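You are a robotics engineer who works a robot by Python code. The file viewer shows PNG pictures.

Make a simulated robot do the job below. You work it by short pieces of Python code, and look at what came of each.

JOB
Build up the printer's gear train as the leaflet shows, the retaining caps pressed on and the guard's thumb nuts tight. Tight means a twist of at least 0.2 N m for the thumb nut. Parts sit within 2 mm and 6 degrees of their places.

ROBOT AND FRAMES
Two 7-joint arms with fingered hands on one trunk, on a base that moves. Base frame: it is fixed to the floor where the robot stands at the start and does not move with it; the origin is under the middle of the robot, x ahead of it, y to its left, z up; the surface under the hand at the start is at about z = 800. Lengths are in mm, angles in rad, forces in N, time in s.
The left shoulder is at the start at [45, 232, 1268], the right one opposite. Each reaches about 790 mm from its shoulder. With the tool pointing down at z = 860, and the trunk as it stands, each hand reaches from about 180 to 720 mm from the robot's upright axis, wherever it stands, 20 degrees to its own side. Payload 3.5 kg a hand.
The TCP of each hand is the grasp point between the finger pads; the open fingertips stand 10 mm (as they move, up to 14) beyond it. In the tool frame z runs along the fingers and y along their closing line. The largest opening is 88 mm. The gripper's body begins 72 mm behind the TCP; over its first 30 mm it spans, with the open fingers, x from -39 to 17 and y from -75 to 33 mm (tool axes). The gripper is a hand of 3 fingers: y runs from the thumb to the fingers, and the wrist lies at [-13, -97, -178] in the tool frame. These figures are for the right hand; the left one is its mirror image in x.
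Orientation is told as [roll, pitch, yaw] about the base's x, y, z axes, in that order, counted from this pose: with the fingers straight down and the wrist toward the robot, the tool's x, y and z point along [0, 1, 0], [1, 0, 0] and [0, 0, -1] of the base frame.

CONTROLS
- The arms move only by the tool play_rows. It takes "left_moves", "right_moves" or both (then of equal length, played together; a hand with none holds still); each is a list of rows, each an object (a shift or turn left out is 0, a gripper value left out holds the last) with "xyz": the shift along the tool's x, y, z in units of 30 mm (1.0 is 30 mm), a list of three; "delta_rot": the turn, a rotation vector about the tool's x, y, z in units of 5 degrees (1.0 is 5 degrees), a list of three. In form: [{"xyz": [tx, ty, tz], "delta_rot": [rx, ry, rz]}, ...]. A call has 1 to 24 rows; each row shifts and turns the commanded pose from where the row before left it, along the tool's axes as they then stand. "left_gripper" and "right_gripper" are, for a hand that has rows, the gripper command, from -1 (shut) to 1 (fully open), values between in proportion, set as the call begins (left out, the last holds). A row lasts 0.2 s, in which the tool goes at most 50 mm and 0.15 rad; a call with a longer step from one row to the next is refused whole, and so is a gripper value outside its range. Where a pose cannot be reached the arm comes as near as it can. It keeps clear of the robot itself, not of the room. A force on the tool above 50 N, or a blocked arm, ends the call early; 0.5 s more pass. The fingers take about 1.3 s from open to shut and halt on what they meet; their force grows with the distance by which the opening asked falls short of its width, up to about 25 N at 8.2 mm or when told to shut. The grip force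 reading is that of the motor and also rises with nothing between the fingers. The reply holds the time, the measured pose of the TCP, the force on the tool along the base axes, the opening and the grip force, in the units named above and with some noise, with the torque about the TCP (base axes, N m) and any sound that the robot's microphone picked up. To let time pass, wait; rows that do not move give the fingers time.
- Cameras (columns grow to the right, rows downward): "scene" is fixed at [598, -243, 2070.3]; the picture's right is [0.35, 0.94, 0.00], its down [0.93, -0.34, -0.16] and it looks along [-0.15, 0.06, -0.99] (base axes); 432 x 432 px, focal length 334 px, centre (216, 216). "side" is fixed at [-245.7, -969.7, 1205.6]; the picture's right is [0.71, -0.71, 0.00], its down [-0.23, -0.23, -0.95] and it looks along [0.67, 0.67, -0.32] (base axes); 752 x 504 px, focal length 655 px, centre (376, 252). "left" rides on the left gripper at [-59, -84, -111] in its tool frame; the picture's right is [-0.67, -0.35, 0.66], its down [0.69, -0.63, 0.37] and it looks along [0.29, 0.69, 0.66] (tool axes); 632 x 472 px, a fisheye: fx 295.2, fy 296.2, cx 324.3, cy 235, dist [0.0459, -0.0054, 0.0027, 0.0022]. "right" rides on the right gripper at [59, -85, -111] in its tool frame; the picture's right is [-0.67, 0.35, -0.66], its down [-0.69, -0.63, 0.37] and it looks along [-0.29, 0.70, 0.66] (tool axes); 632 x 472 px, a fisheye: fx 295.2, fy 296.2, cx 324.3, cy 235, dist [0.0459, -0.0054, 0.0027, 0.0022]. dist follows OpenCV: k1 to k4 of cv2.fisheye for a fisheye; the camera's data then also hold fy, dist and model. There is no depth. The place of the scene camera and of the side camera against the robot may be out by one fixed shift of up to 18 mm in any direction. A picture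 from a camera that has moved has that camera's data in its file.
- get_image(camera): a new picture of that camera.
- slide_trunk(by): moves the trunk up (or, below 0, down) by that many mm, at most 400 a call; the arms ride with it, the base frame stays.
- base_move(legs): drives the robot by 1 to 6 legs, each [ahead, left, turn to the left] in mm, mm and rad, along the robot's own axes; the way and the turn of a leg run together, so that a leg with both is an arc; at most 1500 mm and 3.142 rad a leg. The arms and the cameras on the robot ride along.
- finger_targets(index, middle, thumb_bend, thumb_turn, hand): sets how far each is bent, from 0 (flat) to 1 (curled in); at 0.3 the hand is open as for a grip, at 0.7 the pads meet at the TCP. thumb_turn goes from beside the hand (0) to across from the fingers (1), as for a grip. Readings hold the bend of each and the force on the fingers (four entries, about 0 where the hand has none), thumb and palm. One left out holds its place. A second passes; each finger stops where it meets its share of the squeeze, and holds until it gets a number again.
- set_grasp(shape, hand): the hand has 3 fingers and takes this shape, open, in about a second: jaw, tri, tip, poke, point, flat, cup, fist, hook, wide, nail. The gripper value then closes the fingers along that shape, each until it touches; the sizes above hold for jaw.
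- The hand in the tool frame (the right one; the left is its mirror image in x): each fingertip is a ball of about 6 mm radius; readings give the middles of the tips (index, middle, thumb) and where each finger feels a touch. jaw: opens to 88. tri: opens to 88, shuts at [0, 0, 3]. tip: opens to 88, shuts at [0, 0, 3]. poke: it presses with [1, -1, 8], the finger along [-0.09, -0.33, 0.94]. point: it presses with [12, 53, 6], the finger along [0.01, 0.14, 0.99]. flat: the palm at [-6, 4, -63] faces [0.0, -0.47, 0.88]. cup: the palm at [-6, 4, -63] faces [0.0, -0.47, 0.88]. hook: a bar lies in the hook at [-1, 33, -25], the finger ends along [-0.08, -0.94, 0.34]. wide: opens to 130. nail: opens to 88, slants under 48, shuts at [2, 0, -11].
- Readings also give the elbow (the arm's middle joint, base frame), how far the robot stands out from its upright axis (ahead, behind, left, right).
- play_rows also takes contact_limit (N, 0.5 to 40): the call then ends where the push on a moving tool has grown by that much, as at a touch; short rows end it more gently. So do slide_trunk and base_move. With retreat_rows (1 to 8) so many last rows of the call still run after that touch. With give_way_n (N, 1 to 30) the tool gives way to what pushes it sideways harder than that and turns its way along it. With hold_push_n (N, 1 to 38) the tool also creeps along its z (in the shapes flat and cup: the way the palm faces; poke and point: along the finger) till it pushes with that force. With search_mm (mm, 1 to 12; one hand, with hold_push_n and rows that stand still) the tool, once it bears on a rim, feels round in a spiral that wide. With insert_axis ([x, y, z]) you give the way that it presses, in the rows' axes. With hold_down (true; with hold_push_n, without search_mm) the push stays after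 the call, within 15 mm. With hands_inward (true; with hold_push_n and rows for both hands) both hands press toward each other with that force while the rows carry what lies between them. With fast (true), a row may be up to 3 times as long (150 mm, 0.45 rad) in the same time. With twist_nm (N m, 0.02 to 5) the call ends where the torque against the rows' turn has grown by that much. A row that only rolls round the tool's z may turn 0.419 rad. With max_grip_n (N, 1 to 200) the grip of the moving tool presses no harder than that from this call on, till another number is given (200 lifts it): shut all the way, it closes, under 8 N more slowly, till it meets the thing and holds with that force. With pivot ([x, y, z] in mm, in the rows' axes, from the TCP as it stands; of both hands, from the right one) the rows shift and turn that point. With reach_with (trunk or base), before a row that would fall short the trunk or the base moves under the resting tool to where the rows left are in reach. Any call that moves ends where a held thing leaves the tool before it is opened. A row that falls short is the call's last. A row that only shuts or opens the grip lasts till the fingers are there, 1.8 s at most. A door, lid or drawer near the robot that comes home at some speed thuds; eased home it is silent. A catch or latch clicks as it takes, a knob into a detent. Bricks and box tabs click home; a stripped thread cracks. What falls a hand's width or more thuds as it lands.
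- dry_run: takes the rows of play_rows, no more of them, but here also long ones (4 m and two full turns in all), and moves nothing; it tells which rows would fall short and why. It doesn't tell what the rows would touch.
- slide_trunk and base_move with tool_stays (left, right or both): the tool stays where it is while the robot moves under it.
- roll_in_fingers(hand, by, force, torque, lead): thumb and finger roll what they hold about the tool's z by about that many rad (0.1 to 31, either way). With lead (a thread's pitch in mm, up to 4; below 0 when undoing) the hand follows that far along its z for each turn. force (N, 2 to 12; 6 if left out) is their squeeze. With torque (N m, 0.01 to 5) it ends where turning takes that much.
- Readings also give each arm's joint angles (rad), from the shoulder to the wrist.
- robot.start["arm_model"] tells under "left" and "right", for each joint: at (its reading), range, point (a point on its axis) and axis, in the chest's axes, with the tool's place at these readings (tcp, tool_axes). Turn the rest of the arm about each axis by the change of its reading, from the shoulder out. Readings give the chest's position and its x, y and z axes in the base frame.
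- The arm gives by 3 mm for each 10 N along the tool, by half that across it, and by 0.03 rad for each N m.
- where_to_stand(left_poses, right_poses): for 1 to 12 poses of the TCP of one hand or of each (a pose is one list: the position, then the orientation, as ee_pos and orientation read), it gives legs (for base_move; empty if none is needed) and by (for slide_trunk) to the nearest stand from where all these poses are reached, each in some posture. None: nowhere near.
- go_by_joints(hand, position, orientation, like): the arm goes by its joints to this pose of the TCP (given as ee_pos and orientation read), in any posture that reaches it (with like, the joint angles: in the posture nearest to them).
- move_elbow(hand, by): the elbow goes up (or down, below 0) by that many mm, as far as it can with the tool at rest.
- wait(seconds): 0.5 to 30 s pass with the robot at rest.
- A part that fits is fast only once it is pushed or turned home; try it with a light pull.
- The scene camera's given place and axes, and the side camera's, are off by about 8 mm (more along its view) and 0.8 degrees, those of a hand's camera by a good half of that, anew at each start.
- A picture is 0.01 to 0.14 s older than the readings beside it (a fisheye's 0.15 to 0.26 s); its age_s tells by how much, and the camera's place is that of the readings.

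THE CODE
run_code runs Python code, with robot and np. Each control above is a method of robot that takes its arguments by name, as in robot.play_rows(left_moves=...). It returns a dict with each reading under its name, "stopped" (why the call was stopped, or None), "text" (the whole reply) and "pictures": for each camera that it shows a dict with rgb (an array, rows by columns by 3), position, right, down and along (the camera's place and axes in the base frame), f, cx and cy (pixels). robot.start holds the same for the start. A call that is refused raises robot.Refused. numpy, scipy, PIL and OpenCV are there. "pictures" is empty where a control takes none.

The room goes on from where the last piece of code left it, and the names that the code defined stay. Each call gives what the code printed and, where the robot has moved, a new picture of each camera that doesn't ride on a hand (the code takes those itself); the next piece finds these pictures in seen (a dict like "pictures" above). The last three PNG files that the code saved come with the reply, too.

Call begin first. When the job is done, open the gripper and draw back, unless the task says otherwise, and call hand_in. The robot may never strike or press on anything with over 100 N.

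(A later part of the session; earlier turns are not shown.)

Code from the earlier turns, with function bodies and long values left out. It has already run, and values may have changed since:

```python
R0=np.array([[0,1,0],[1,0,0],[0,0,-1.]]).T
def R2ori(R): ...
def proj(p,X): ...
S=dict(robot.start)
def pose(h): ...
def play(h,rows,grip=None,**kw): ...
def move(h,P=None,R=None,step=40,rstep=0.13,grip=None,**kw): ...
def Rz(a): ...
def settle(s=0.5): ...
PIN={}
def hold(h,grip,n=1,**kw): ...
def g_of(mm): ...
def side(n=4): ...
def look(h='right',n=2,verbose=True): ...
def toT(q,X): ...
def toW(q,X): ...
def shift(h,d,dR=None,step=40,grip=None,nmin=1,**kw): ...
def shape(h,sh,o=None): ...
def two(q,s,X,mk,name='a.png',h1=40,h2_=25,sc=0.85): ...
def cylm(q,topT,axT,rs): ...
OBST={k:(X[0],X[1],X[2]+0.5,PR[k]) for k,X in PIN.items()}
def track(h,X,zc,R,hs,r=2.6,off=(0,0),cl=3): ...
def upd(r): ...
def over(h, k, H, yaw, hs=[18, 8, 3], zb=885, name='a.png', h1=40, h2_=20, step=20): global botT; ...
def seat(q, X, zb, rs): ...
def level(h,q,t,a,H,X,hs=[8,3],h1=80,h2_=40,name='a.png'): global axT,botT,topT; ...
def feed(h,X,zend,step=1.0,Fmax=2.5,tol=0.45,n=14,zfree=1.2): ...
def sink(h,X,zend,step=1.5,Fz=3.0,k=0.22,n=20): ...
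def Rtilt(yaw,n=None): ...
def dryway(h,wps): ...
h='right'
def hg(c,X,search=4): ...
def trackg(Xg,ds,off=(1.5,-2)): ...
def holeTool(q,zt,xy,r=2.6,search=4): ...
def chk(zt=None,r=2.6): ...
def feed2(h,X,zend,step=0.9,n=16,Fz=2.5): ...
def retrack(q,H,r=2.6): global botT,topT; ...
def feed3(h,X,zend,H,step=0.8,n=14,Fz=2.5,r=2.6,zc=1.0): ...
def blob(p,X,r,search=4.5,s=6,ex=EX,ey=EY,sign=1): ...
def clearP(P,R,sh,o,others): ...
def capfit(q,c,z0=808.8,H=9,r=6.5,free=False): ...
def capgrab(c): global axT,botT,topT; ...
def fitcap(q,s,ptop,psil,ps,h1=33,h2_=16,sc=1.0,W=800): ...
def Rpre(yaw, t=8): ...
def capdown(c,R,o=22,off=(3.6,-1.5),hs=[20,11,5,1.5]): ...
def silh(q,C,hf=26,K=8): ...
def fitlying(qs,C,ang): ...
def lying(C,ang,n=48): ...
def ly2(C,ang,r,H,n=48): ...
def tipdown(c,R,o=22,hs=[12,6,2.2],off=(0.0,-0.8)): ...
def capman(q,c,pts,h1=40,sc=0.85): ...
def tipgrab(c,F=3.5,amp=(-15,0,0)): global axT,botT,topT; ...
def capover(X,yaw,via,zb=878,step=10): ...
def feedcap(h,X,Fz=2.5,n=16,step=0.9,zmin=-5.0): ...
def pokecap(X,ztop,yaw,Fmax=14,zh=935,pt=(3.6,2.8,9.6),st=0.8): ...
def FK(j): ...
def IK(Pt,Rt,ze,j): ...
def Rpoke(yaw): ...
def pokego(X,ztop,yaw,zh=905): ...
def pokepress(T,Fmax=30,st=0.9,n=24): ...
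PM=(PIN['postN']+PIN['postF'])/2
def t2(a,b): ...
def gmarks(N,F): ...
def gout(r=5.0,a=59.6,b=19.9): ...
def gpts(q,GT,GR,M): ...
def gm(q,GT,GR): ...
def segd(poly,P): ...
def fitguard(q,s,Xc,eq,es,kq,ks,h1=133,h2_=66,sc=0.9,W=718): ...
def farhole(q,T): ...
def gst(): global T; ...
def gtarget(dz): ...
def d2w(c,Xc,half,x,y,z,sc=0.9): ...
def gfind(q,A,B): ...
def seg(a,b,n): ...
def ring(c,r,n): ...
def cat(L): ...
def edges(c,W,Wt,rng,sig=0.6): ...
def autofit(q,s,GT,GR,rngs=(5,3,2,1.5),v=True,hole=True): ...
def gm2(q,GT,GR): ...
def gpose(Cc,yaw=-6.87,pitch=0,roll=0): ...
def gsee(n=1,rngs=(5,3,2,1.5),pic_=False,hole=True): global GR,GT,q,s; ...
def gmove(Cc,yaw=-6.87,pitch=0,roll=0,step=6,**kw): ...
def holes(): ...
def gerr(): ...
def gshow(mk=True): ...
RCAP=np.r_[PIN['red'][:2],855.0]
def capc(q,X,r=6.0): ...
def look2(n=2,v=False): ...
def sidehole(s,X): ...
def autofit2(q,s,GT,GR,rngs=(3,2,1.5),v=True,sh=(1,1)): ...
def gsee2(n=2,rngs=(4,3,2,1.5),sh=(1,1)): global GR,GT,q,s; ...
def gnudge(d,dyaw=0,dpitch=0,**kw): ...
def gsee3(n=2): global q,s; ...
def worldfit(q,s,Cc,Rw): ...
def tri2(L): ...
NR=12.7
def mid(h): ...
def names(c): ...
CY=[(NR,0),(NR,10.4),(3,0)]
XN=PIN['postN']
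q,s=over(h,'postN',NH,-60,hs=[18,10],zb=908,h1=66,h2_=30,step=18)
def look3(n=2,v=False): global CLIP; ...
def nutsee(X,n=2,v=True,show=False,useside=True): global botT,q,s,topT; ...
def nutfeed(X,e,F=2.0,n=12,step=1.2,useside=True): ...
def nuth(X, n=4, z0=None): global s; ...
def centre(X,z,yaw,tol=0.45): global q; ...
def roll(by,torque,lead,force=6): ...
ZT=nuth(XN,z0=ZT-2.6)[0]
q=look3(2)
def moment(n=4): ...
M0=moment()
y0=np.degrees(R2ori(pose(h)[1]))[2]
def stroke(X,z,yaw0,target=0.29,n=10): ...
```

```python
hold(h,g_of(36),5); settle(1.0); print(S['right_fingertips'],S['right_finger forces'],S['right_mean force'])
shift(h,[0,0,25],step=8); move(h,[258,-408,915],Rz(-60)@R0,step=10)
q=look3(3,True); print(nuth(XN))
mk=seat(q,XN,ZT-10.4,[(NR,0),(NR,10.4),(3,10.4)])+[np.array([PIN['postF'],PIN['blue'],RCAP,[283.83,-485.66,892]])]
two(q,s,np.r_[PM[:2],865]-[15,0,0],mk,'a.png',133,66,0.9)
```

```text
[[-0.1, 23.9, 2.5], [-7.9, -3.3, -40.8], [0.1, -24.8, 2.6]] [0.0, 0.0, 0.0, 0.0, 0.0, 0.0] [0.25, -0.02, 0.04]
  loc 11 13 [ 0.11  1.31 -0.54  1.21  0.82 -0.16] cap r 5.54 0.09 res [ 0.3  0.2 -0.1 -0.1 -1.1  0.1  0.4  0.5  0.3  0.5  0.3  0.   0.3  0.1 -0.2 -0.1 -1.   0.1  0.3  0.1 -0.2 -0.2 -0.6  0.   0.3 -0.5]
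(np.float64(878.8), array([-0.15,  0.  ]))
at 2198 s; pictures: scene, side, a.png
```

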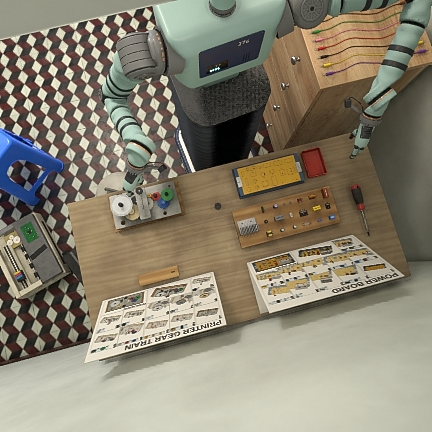

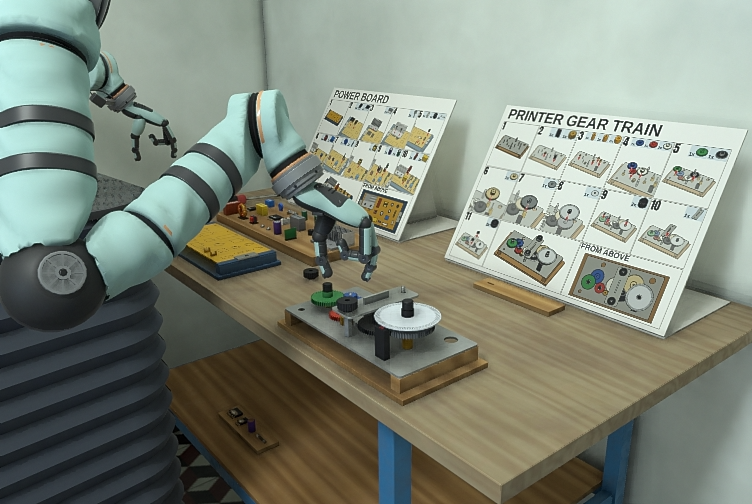

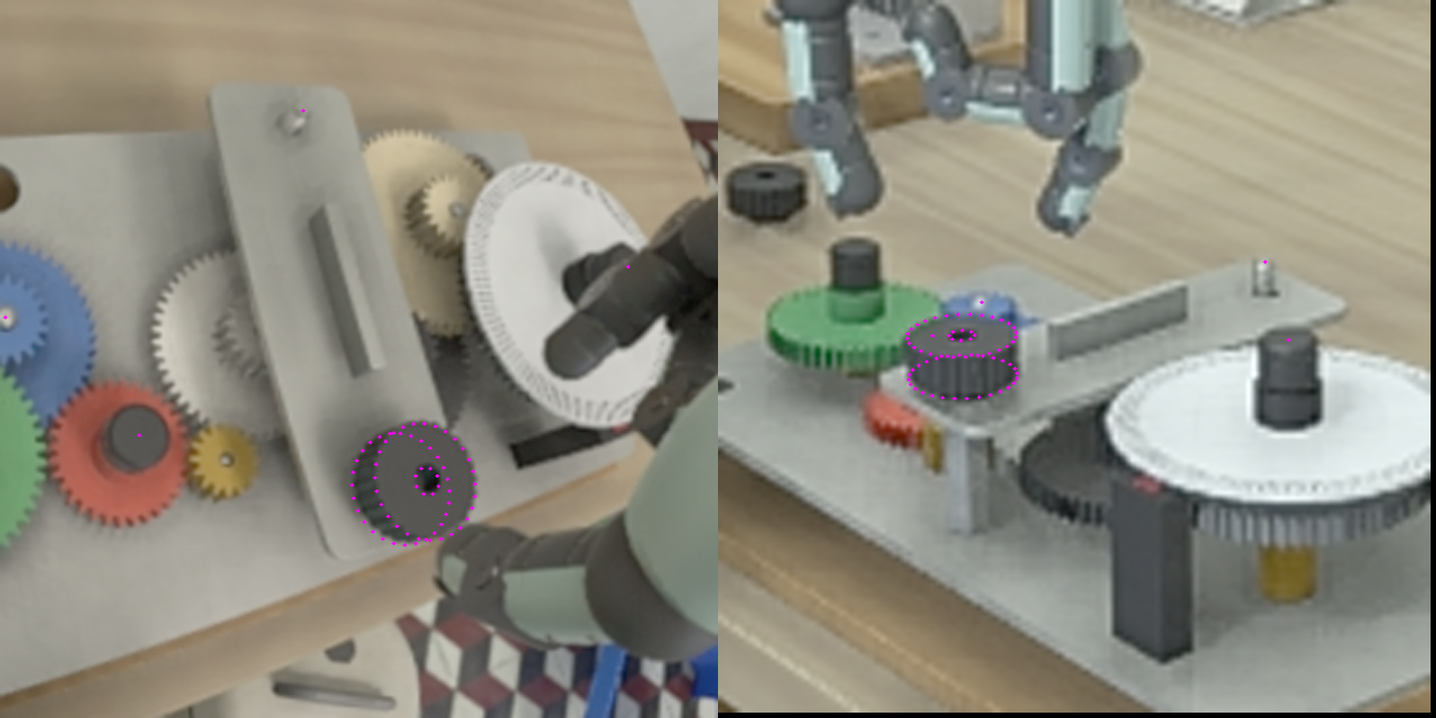

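```python
hold(h,g_of(33),3); move(h,[257.5,-408,890],Rz(-55)@R0,step=8); centre(XN,ZT-6.2,-55)
r=roll(1.5,0.3,1.3,force=12); print(nuth(XN),S['right_mean force'])
q=look3(2); two(q,s,np.r_[XN[:2],875],seat(q,XN,ZT-10.4,[(NR,0),(NR,10.4),(3,10.4)]),'a.png',57,25)
```

```text
centred [ 0.64 -0.11 -0.34] [-0.21, -0.06, 0.21] [-86.1, -388.3, 1006.4]
['time: 2221.6', 'right_ee_pos: [260.0, -409.3, 873.2]', 'right_orientation: [0.0, -0.002, -1.584]', 'right_mean force: [2.52, -0.98, 1.93]', 'right_moment: [0.02, 0.0, -0.05]', 'right_opening: 29.0', 'right_finger forces: [0.3, 0.0, 0.0, 0.1, 1.4, 0.1]', 'right_fingertips: [[2.1, 18.1, 3.6], [-7.2, -2.2, -49.9], [4.9, -19.1, 2.2]]', 'right_touch: [-, -, [2.6, -21.3, 9.6]]', 'right_elbow: [7.5, -199.5, 948.4]', 'stops so far: 2', 'fingers rolled: 1.501', 'strokes: 3']
(np.float64(878.87), array([ 0.33, -0.01])) [-0.01, -0.45, 2.18]
at 2223 s; pictures: scene, side, a.png
```

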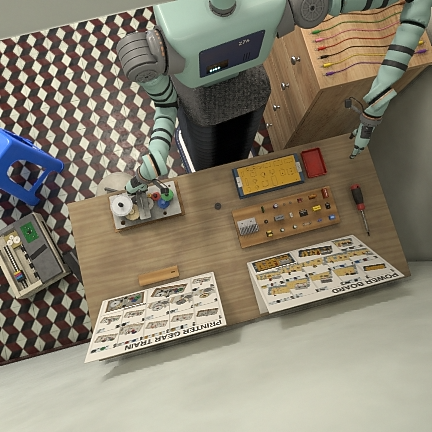

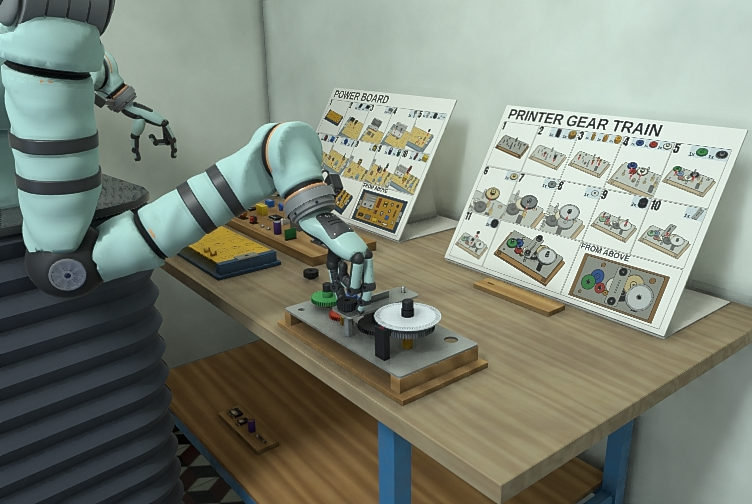

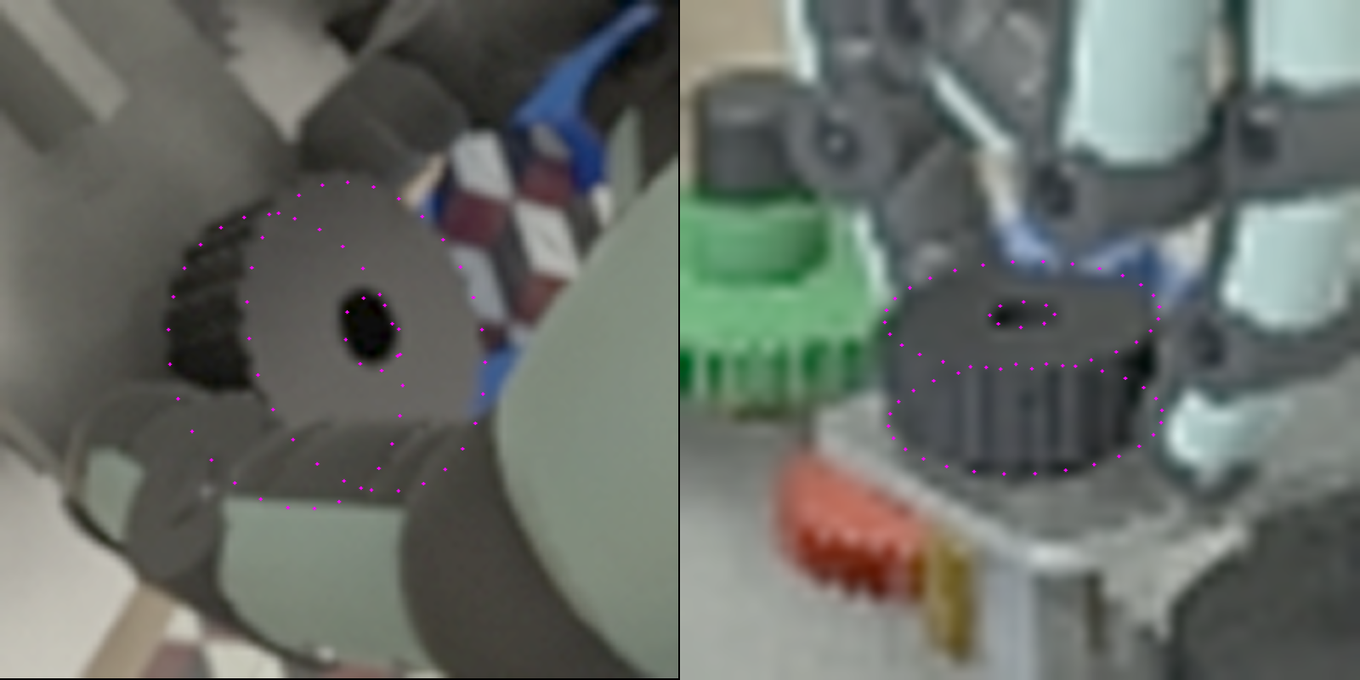

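```python
hold(h,g_of(36),3); shift(h,[0,0,3]); settle(); print(S['right_mean force'],S['right_touch'])
shift(h,[0,0,40],step=10); print(S['right_elbow'])
move(h,[262,-410,920],Rz(-55)@R0,step=10); print(S['right_elbow'],S['right_joint angles'])
for sh in ('tri','jaw'):
    shape(h,sh,36); print(sh,S['right_fingertips'])
    hold(h,g_of(22),3); settle(1); print(sh,S['right_fingertips'])
```

```text
[0.04, -0.07, -0.07] None
[21.1, -213.3, 945.6]
[-59.9, -333.2, 971.1] [-0.312, 0.304, 0.234, 2.461, 0.651, -2.128, 1.531]
tri [[7.2, 24.5, 2.7], [-6.2, 23.8, 3.3], [0.0, -24.4, 2.4]]
tri [[6.7, 16.6, 3.8], [-7.1, 16.9, 3.1], [-0.2, -18.0, 2.4]]
jaw [[5.3, 24.2, 1.6], [-9.2, 24.0, 3.5], [-0.1, -24.7, 2.3]]
jaw [[4.6, 16.0, 3.1], [-9.0, 17.3, 3.5], [0.5, -18.5, 1.8]]
at 2239 s; pictures: scene, side
```

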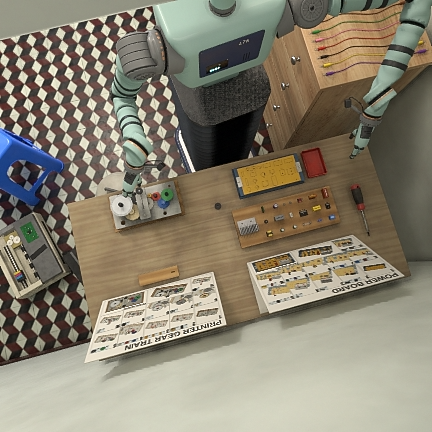

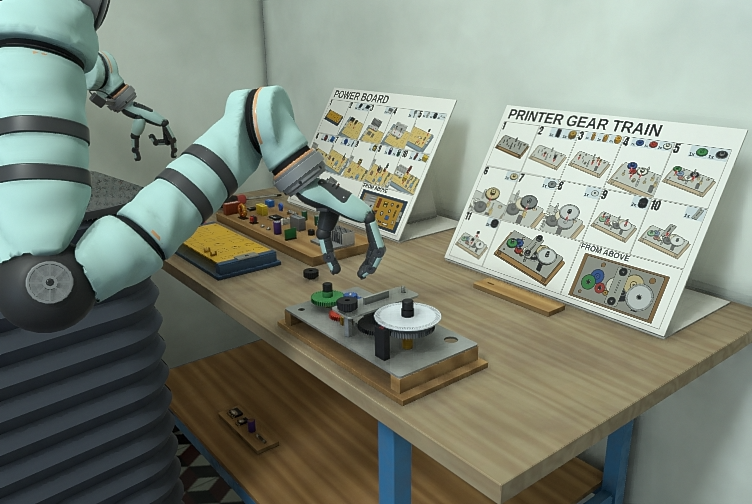

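```python
def mid(h):
    t=np.array(S[h+'_fingertips'],float)
    return (t[0]+t[2])/2 if S[h+'_shape'] in('tip','nail','poke') else ((t[0]+t[1])/2+t[2])/2
def stroke(X,z,yaw0,target=0.29,n=9,o=34):
    hold(h,g_of(o),4); settle(); centre(X,z,yaw0); M0=moment(); print('M0',M0)
    hold(h,-1,4,max_grip_n=24); settle(1.5); print(S['right_opening'],S['right_fingertips'],S['right_finger forces'],S['right_touch'],S['right_mean force'],moment(2))
    y0=np.degrees(R2ori(pose(h)[1]))[2]; M=None
    for i in range(n):
        if np.linalg.norm(S['right_mean force'])>9: print('side load'); break
        r=play(h,[{'xyz':[0,0,0],'delta_rot':[0,0,0.4]}]*2,None,twist_nm=0.35); M=moment(3)
        print(i,round(np.degrees(R2ori(pose(h)[1]))[2]-y0,1),M,S['right_mean force'],S['right_finger forces'],S['right_fingertips'],r['stopped'])
        if M[2]>=target or r['stopped']: break
    hold(h,g_of(o),4); settle(); return M
shape(h,'tri',34); move(h,[257.5,-408,893],Rz(-58)@R0,step=8); centre(XN,ZT+6,-58)
M=stroke(XN,ZT-5.3,-58)
```

```text
centred [-0.3  -0.21 -0.24] [0.34, -0.33, 0.19] [-74.8, -330.7, 977.5]
  centred [ 0.17 -0.27 -0.55] [-0.03, -0.2, 0.07] [-83.3, -332.3, 978.8]
M0 [ 0.03 -0.02 -0.01]
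16.7 [[9.5, 14.2, 2.5], [-7.2, 14.7, 3.1], [1.5, -15.9, 2.1]] [10.0, 12.2, 0.1, 0.1, 21.7, 0.0] [[7.4, 11.3, 2.6], [-4.7, 12.3, 2.5], [-0.2, -11.7, 2.5]] [-1.26, -0.34, 0.08] [-0.04  0.01  0.  ]
0 -4.3 [-0.01  0.    0.04] [-1.59, -1.15, 0.14] [12.4, 13.8, 0.1, 0.0, 23.3, 0.0] [[7.1, 14.3, 2.6], [-7.2, 14.7, 3.1], [0.3, -14.7, 2.1]] None
1 -7.8 [ 0.02 -0.02  0.18] [0.09, 1.25, 0.22] [12.3, 10.2, 0.1, 0.0, 23.5, 0.0] [[7.6, 14.3, 2.9], [-8.2, 14.6, 2.7], [-0.4, -14.0, 1.9]] None
2 -11.6 [ 0.   -0.04  0.26] [1.46, 1.98, 0.45] [14.1, 9.7, 0.1, 0.0, 23.8, 0.0] [[7.6, 14.3, 2.9], [-8.2, 14.6, 2.7], [-0.5, -15.5, 1.6]] None
3 -16.0 [-0.02 -0.02  0.27] [1.33, 0.5, 0.63] [16.0, 11.9, 0.0, 0.1, 23.0, 0.0] [[5.9, 15.0, 3.2], [-8.2, 14.6, 2.7], [0.5, -14.3, 2.6]] None
4 -19.8 [ 0.01 -0.03  0.28] [3.06, 1.74, 0.09] [16.5, 11.9, 0.0, 0.0, 24.4, 0.0] [[5.9, 15.0, 3.2], [-8.2, 14.6, 2.7], [-0.5, -15.1, 2.7]] None
5 -23.7 [-0.01 -0.    0.25] [2.93, 0.86, 2.14] [16.8, 12.7, 0.1, 0.0, 24.8, 0.0] [[6.3, 13.5, 3.3], [-8.2, 14.6, 2.7], [-1.8, -16.2, 1.2]] None
6 -27.9 [0.01 0.   0.31] [4.65, 0.51, -0.24] [18.0, 11.9, 0.0, 0.0, 24.3, 0.0] [[6.3, 13.5, 3.3], [-8.2, 14.6, 2.7], [-1.3, -17.0, 2.2]] None
at 2279 s; pictures: scene, side
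```

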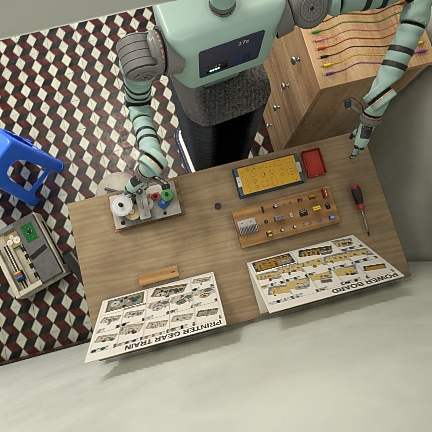

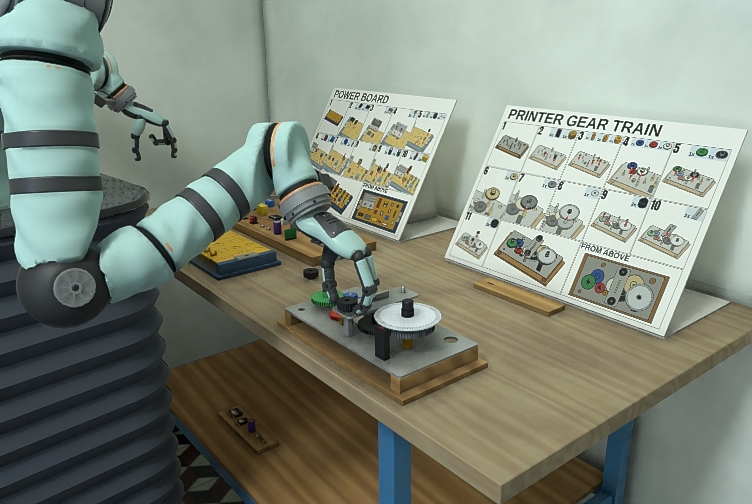

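```python
shift(h,[0,0,30],step=8); shift(h,[0,0,50],step=25); print(S['right_elbow'])
OBST['nutN']=(*XN[:2],879,13)
move(h,[340,-380,960],Rz(-30)@R0,step=30); print(S['right_elbow'],S['right_joint angles'])
shape(h,'tip',38)
R=Rz(10)@R0
print(dryway(h,[(np.array([405,-165,950]),R),(np.array([405,-155,812]),R)]))
move(h,[405,-165,950],R,step=35); print(S['right_elbow'],S['right_joint angles'])
```

```text
[37.7, -245.3, 941.6]
[7.9, -389.9, 983.9] [-0.101, 0.504, 0.19, 2.393, 0.937, -2.11, 1.346]
every row is in reach
right fingertips at the last pose, as now bent (base frame): [[429.0, -150.0, 809.0], [404.0, -161.0, 852.0], [380.0, -159.0, 810.0]]
[121.0, -341.9, 979.7] [0.257, 0.401, -0.33, 2.241, 0.925, -2.023, 1.107]
at 2289 s; pictures: scene, side
```

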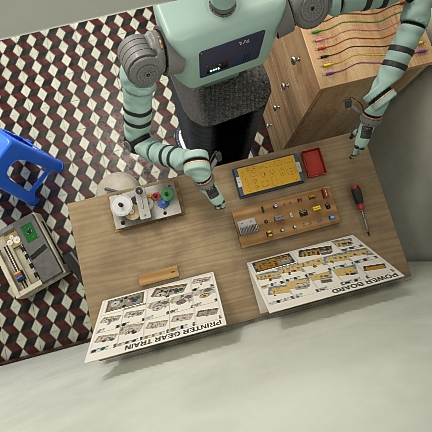

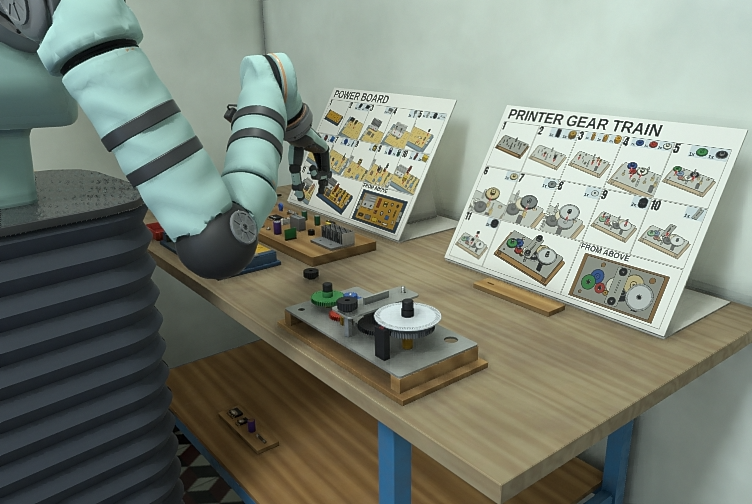

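```python
r=upd(robot.move_elbow(hand=h,by=130)); print(r['stopped'],S['right_elbow'],S['right_joint angles'])
move(h,[405,-156,850],R,step=25); print(S['right_elbow'])
N2=np.array([405.3,-154.5,814.2]); q=look(h,3,True); s=side(4); q1=q; b=blob(q,N2,3.0,6); print(b); u1=b[0]; N2=b[2]
o=sidehole(s,N2); print(o,proj(s,N2)); print(tri2([(q1,u1),(s,o[0])]))
two(q,s,N2,seat(q,N2,803.8,[(NR,0),(NR,10.4),(3,10.4)]),'a.png',40,20)
```

```text
None [193.1, -458.2, 1111.2] [0.639, 0.969, -0.873, 2.264, 0.997, -1.644, 1.58]
[168.1, -435.6, 1062.4]
loc n 2 [] pins [] [] d [ 0.21  0.51  0.33 -0.39 -0.48  1.13]
  tcp vis [ 405.41 -154.22  849.93] [0.36 0.1  9.74] read [ 405.3 -155.2  849. ]
(array([280.56, 315.82]), np.float32(13.428001), array([ 404.22, -155.31,  814.2 ]))
(array([310.41, 269.8 ]), np.float64(18.167790409395305)) [311.26 270.06]
(array([ 403.49, -154.91,  815.27]), array([-0.14,  0.05,  0.34, -0.28]))
at 2292 s; pictures: scene, side, a.png
```

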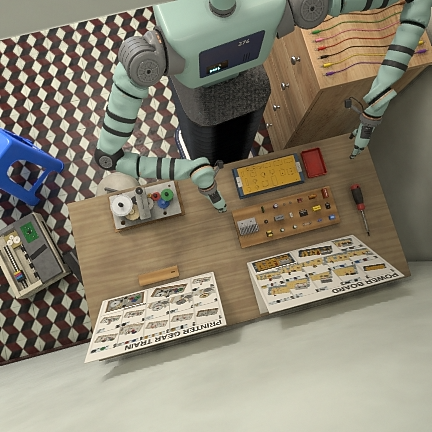

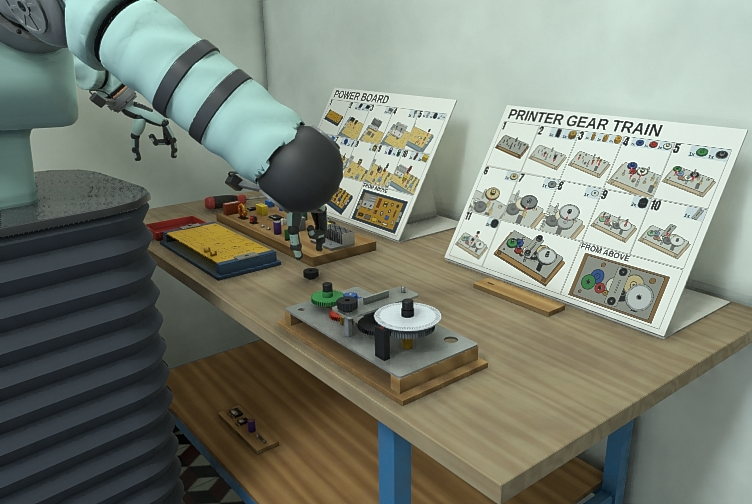

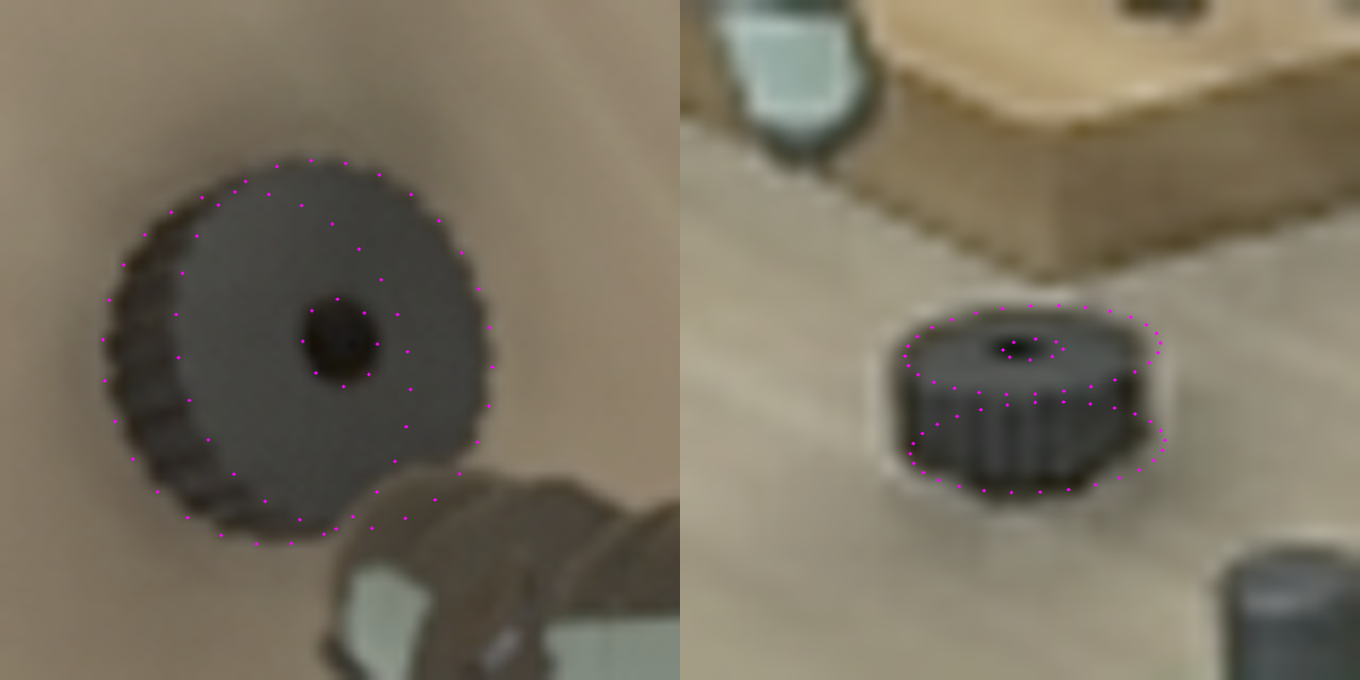

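```python
N2=np.array([404.0,-155.2,814.4]); move(h,[404.5,-155.5,832],R,step=10)
q,Y=track(h,N2,809.2,R,[10,4,0,0],r=3.0,off=(0,mid(h)[1]))
s=side(4); two(q,s,N2,seat(q,Y,804,[(NR,0),(NR,10.4),(3,10.4)]),'a.png',50,25); print(S['right_fingertips'],S['right_mean force'],S['right_elbow'])
```

```text
hole (array([ 403.35, -155.22,  814.4 ]), 9.6)
  at [ 0.13 -0.1  10.24] [0.16, -0.28, 0.13]
  hole (array([ 403.52, -155.6 ,  814.4 ]), 8.7)
  at [-0.07  1.17  2.9 ] [-0.14, -0.03, 0.17]
  hole (array([ 402.87, -154.58,  814.4 ]), 10.6)
  at [ 0.43 -0.07  0.67] [0.24, -0.06, -0.08]
  hole (array([ 403.18, -154.86,  814.4 ]), 9.7)
  at [ 0.14 -0.94  0.41] [0.23, -0.4, 0.05]
  hole (array([ 403.33, -155.22,  814.4 ]), 8.6)
in tool [ 0.57 -1.72 -2.49] tips z [809.17 852.21 810.05]
[[0.7, 23.3, 2.8], [-6.2, -2.4, -40.3], [0.2, -27.0, 1.8]] [0.23, -0.4, 0.05] [166.5, -430.5, 1048.6]
at 2299 s; pictures: scene, side, a.png
```

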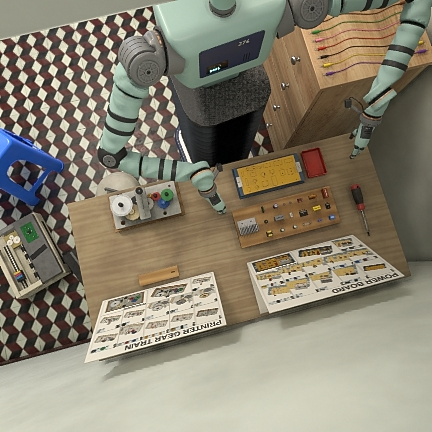

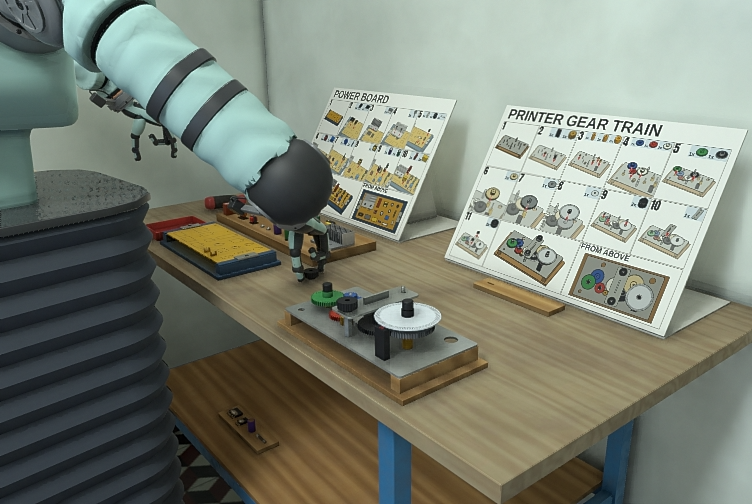

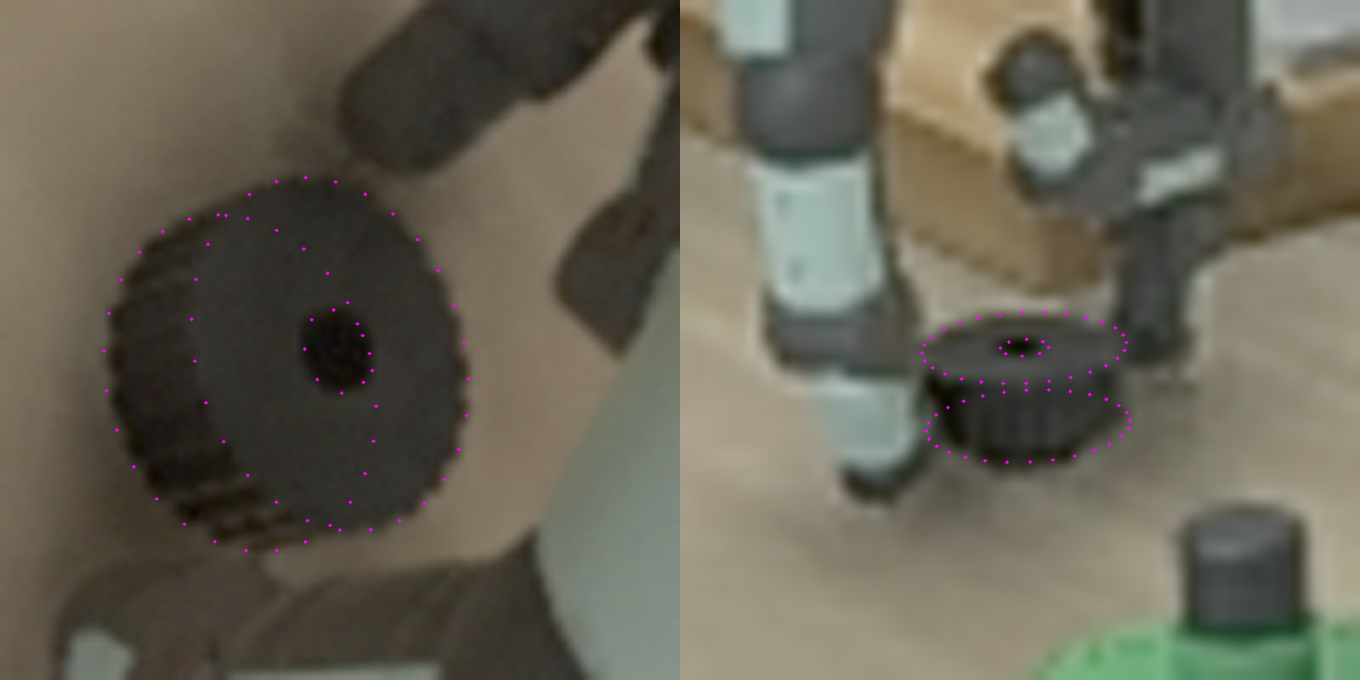

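```python
NH=14.0
hold(h,-1,1,max_grip_n=5); settle(1.5); print(S[h+'_opening'],S[h+'_fingertips'],S[h+'_finger forces'],S[h+'_touch'],S[h+'_mean force'])
q=look(h,2,False); topT=holeTool(q,-2.5,[0.4,-0.8],3.0,4); axT=q['Rv'].T@np.array([0,0,-1.]); botT=topT+NH*axT; print(topT)
shift(h,[0,0,8],step=4); q=look(h,2,False); print(retrack(q,NH,3.0),S[h+'_finger forces'],S[h+'_touch'],S[h+'_mean force'])
shift(h,[0,-10,14],step=7); q=look(h,2,False); print(retrack(q,NH,3.0),S[h+'_finger forces'],S[h+'_touch'],S[h+'_mean force'])
s=side(4); two(q,s,toW(q,topT+5*axT),cylm(q,topT,axT,CY),'a.png',50,25)
```

```text
21.1 [[0.2, 15.8, 3.1], [-7.5, -2.9, -46.6], [0.0, -18.0, 1.9]] [4.9, 0.0, 0.0, 0.1, 4.9, 0.0] [[0.5, 12.1, 2.8], None, [0.0, -13.4, 1.6]] [0.26, -0.07, 0.26]
[ 0.5  -1.24 -2.5 ]
[ 0.69 -1.5  -2.5 ] [4.7, 0.0, 0.1, 0.0, 4.7, 0.0] [[1.4, 11.8, 2.8], None, [0.8, -13.4, 2.6]] [-0.17, -0.28, 0.03]
[ 1.16 -1.61 -2.5 ] [4.7, 0.1, 0.1, 0.0, 4.6, 0.1] [[1.1, 11.6, 3.5], None, [1.1, -14.1, 3.3]] [-0.28, -0.21, -0.15]
at 2305 s; pictures: scene, side, a.png
```

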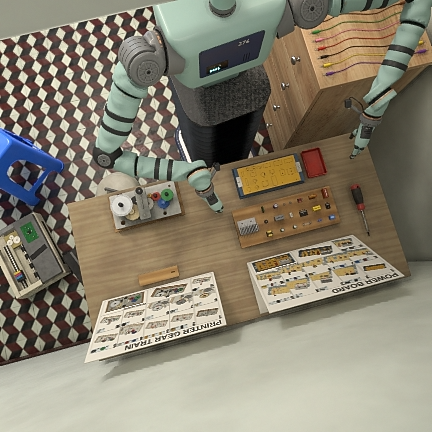

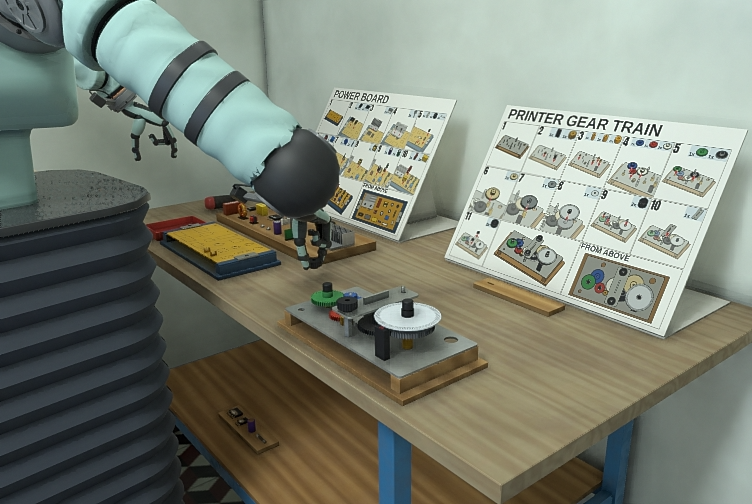

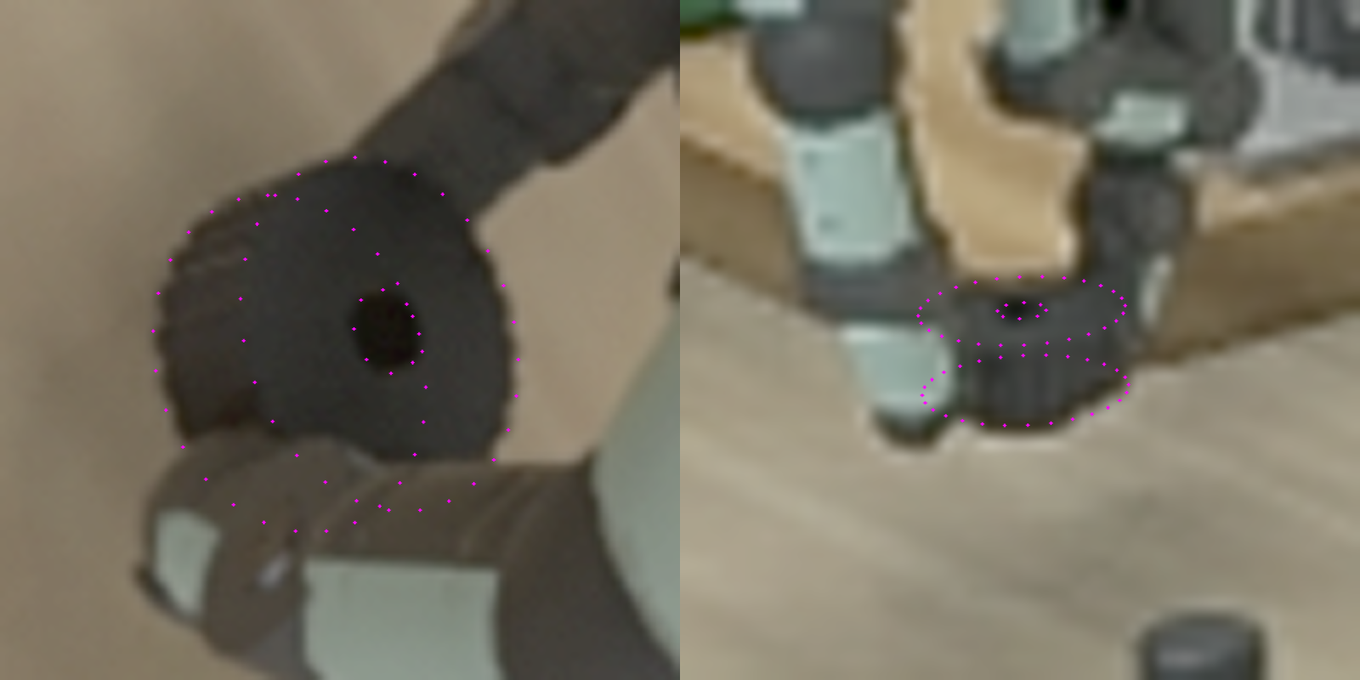

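```python
XF=PIN['postF']; R=Rz(-60)@R0
print(dryway(h,[(np.array([403,-165,912]),pose(h)[1]),(np.array([348,-418,912]),R),(np.array([348,-418,875]),R),(np.array([348,-418,875]),Rz(-100)@R0)]))
q,s=over(h,'postF',NH,-60,hs=[18,10],zb=900,h1=66,h2_=30,step=18); print(retrack(q,NH,3.0),S['right_joint angles'])
q=look3(2,True); e=nutsee(XF,show=True)
```

```text
every row is in reach
right fingertips at the last pose, as now bent (base frame): [[345.0, -432.0, 872.0], [341.0, -414.0, 923.0], [352.0, -399.0, 872.0]]
  at [-0.03  1.85 17.72] d [-0.55  1.69 -0.53] F [0.01, -0.29, -0.18]
  at [0.16 0.12 9.65] d [-0.9   0.71 -0.45] F [0.01, 0.19, -0.09]
elbow [75.5, -522.2, 1142.7] [4.8, 0.0, 0.0, 0.0, 4.9, 0.0]
[ 0.69 -0.83 -2.5 ] [0.148, 1.265, -0.564, 2.152, 1.047, -1.904, 2.503]
  loc 17 18 [-0.39  0.33 -0.91  0.31  0.69 -1.16] cap r 5.45 0.17 res [ 0.6  0.4  0.1 -0.3 -0.5  0.3 -1.1 -0.   0.6  0.6  0.5  0.6 -0.6 -0.3  0.5  0.3  0.7 -0.5  0.6  0.3 -0.6  0.3 -0.  -0.3 -1.  -0.  -0.5 -0.3  0.4  0.3  0.1
  0.1 -0.1  0.2  0.2 -0.8]
  t 2314.7 hand [ 0.6  -1.14  9.28] both [ 0.52 -0.61  9.63] topT [ 0.63 -0.92 -2.5 ] F [-0.15, 0.15, -0.34] 4.8 21.4
at 2315 s; pictures: scene, side, a.png
```

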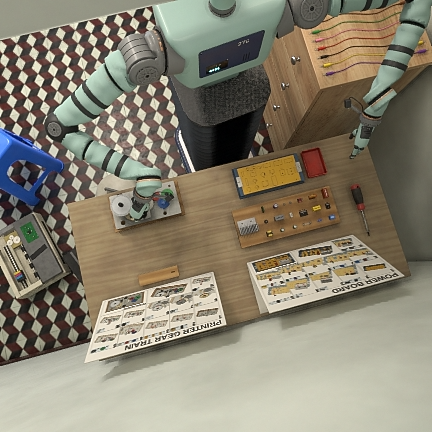

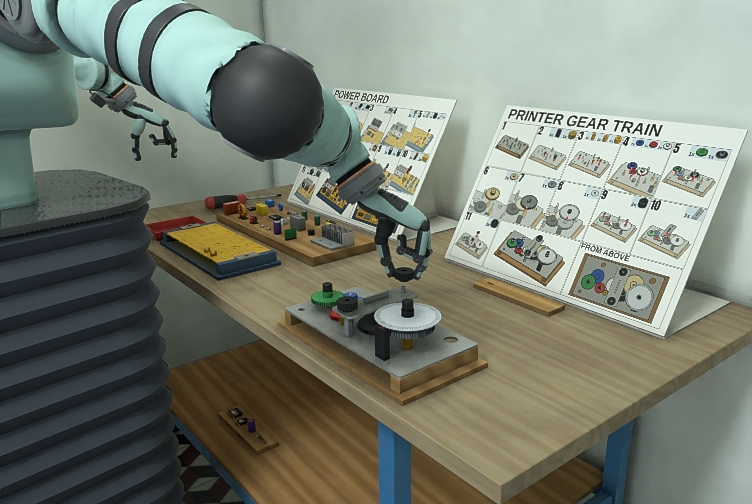

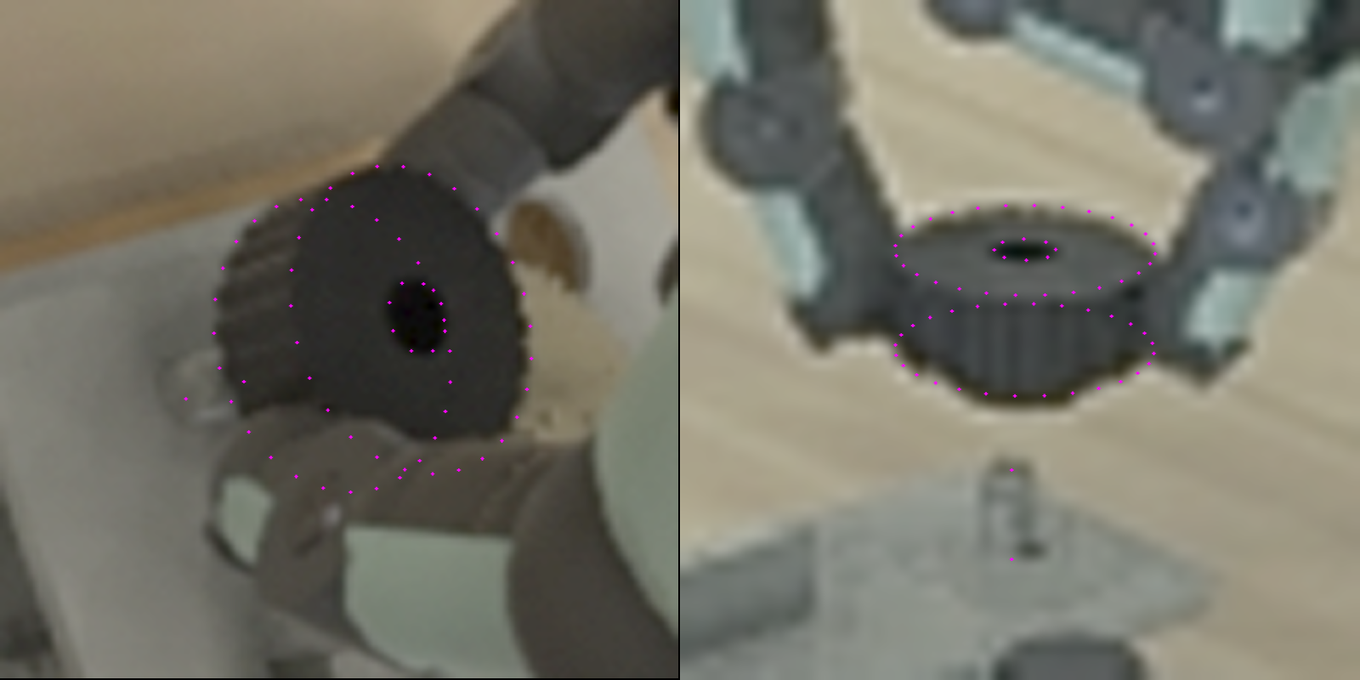

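```python
XF=PIN['postF']+[0.2,0.7,0]; e=nutsee(XF)
for z in (5,2):
    shift(h,np.r_[-e[:2],z-e[2]],step=3); e=nutsee(XF,show=True)
```

```text
t 2315.2 hand [ 0.43 -1.92  9.28] both [ 0.34 -1.26  9.7 ] topT [ 0.63 -0.83 -2.5 ] F [0.08, -0.06, 0.18] 4.8 21.4
  t 2316.5 hand [-1.32  0.31  3.45] both [-1.36  0.73  3.75] topT [ 0.49 -1.93 -2.5 ] F [0.0, -0.35, -0.24] 4.5 21.3
  t 2317.6 hand [ 0.37 -0.57  1.98] both [ 0.34 -0.28  2.18] topT [ 0.49 -1.86 -2.5 ] F [0.09, -0.05, 0.34] 4.5 21.3
at 2318 s; pictures: scene, side, a.png
```

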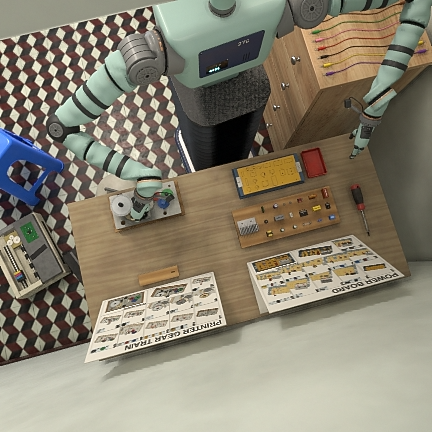

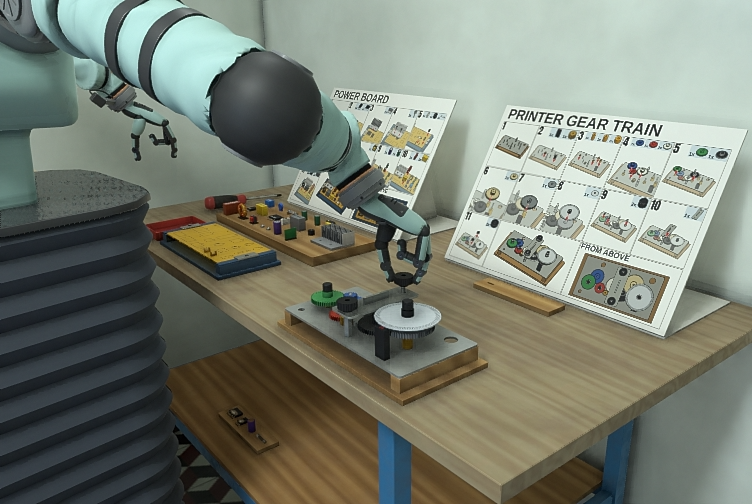

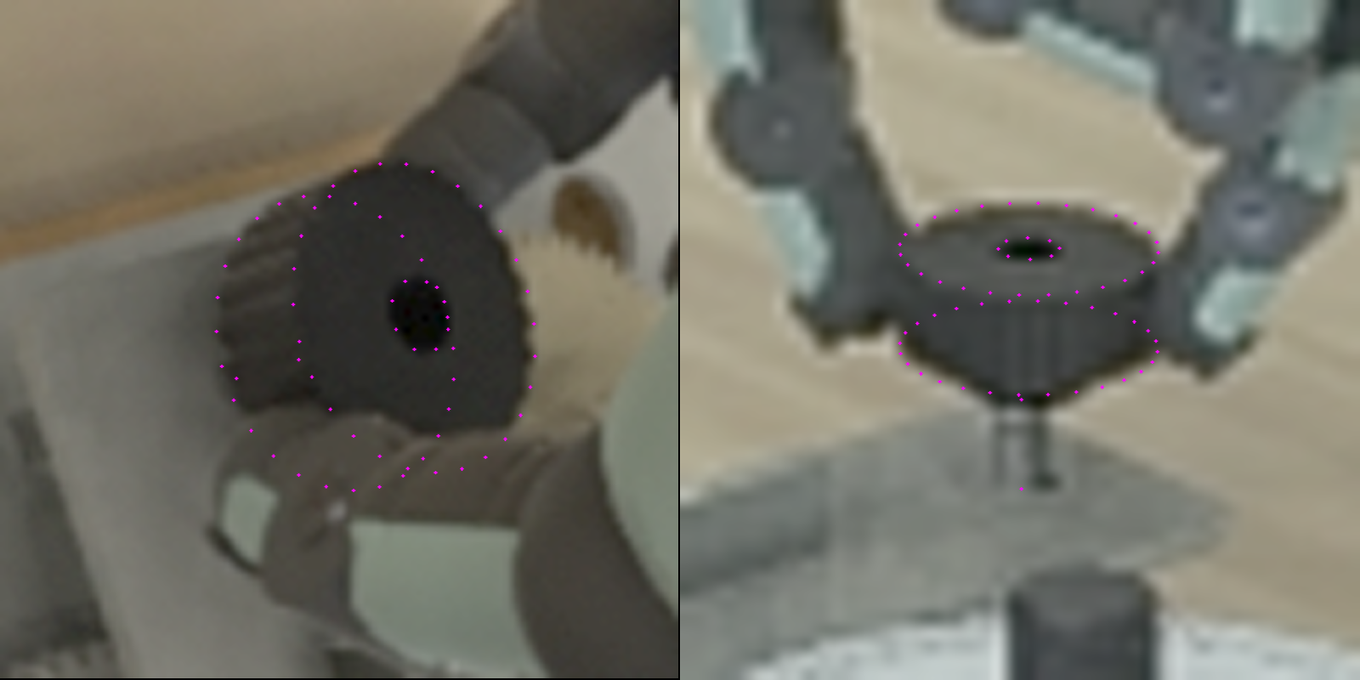

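```python
e=nutfeed(XF,e,F=1.5,step=1.1); e=nutsee(XF,show=True); print(toT(q,XF),S['right_fingertips'],nuth(XF,z0=XF[2]+e[2]+NH))
```

```text
t 2318.6 hand [0.41 0.19 1.28] both [0.38 0.42 1.43] topT [ 0.52 -1.76 -2.5 ] F [-0.09, -0.07, -0.35] 4.5 21.3
  t 2319.7 hand [ 0.57 -0.46 -0.06] both [0.53 0.18 0.42] topT [ 0.22 -0.78 -2.5 ] F [0.02, -0.03, 0.4] 4.9 22.3
  t 2320.8 hand [-0.21 -1.34 -0.68] both [-0.24 -0.83 -0.3 ] topT [ 0.05 -0.83 -2.5 ] F [0.19, -0.16, -0.37] 4.8 22.3
  t 2321.7 hand [-0.52  0.04 -1.78] both [-0.6   0.5  -1.51] topT [ 0.17 -1.71 -2.5 ] F [0.06, 0.17, -0.3] 4.5 22.1
  t 2322.7 hand [-0.07 -0.75 -3.51] both [-0.1  -0.21 -3.11] topT [ 0.09 -1.88 -2.5 ] F [0.06, 0.21, -0.24] 4.4 22.1
  t 2323.7 hand [-0.13 -0.29 -3.84] both [-0.16  0.22 -3.46] topT [ 0.12 -1.92 -2.5 ] F [-0.01, 0.12, -0.16] 4.4 22.1
  t 2324.5 hand [ 0.04 -0.56 -4.97] both [ 0.03  0.12 -4.43] topT [-0.11 -1.75 -2.5 ] F [-0.76, 0.5, 1.18] 4.0 21.0
  t 2325.5 hand [ 0.11 -1.23 -5.42] both [ 0.12 -0.09 -4.52] topT [-0.87 -1.13 -2.5 ] F [-1.7, 0.48, 3.11] 4.5 21.0
  t 2326.0 hand [ 0.04 -1.14 -5.39] both [ 0.06 -0.15 -4.59] topT [-0.88 -1.24 -2.5 ] F [-1.82, 0.01, 2.79] 4.5 21.0
[-0.37 -2.29  6.11] [[0.2, 15.0, 3.4], [-7.2, -2.2, -48.1], [0.5, -18.1, 2.0]] (np.float64(882.93), array([ 0.27, -0.  ]))
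at 2326 s; pictures: scene, side, a.png
```

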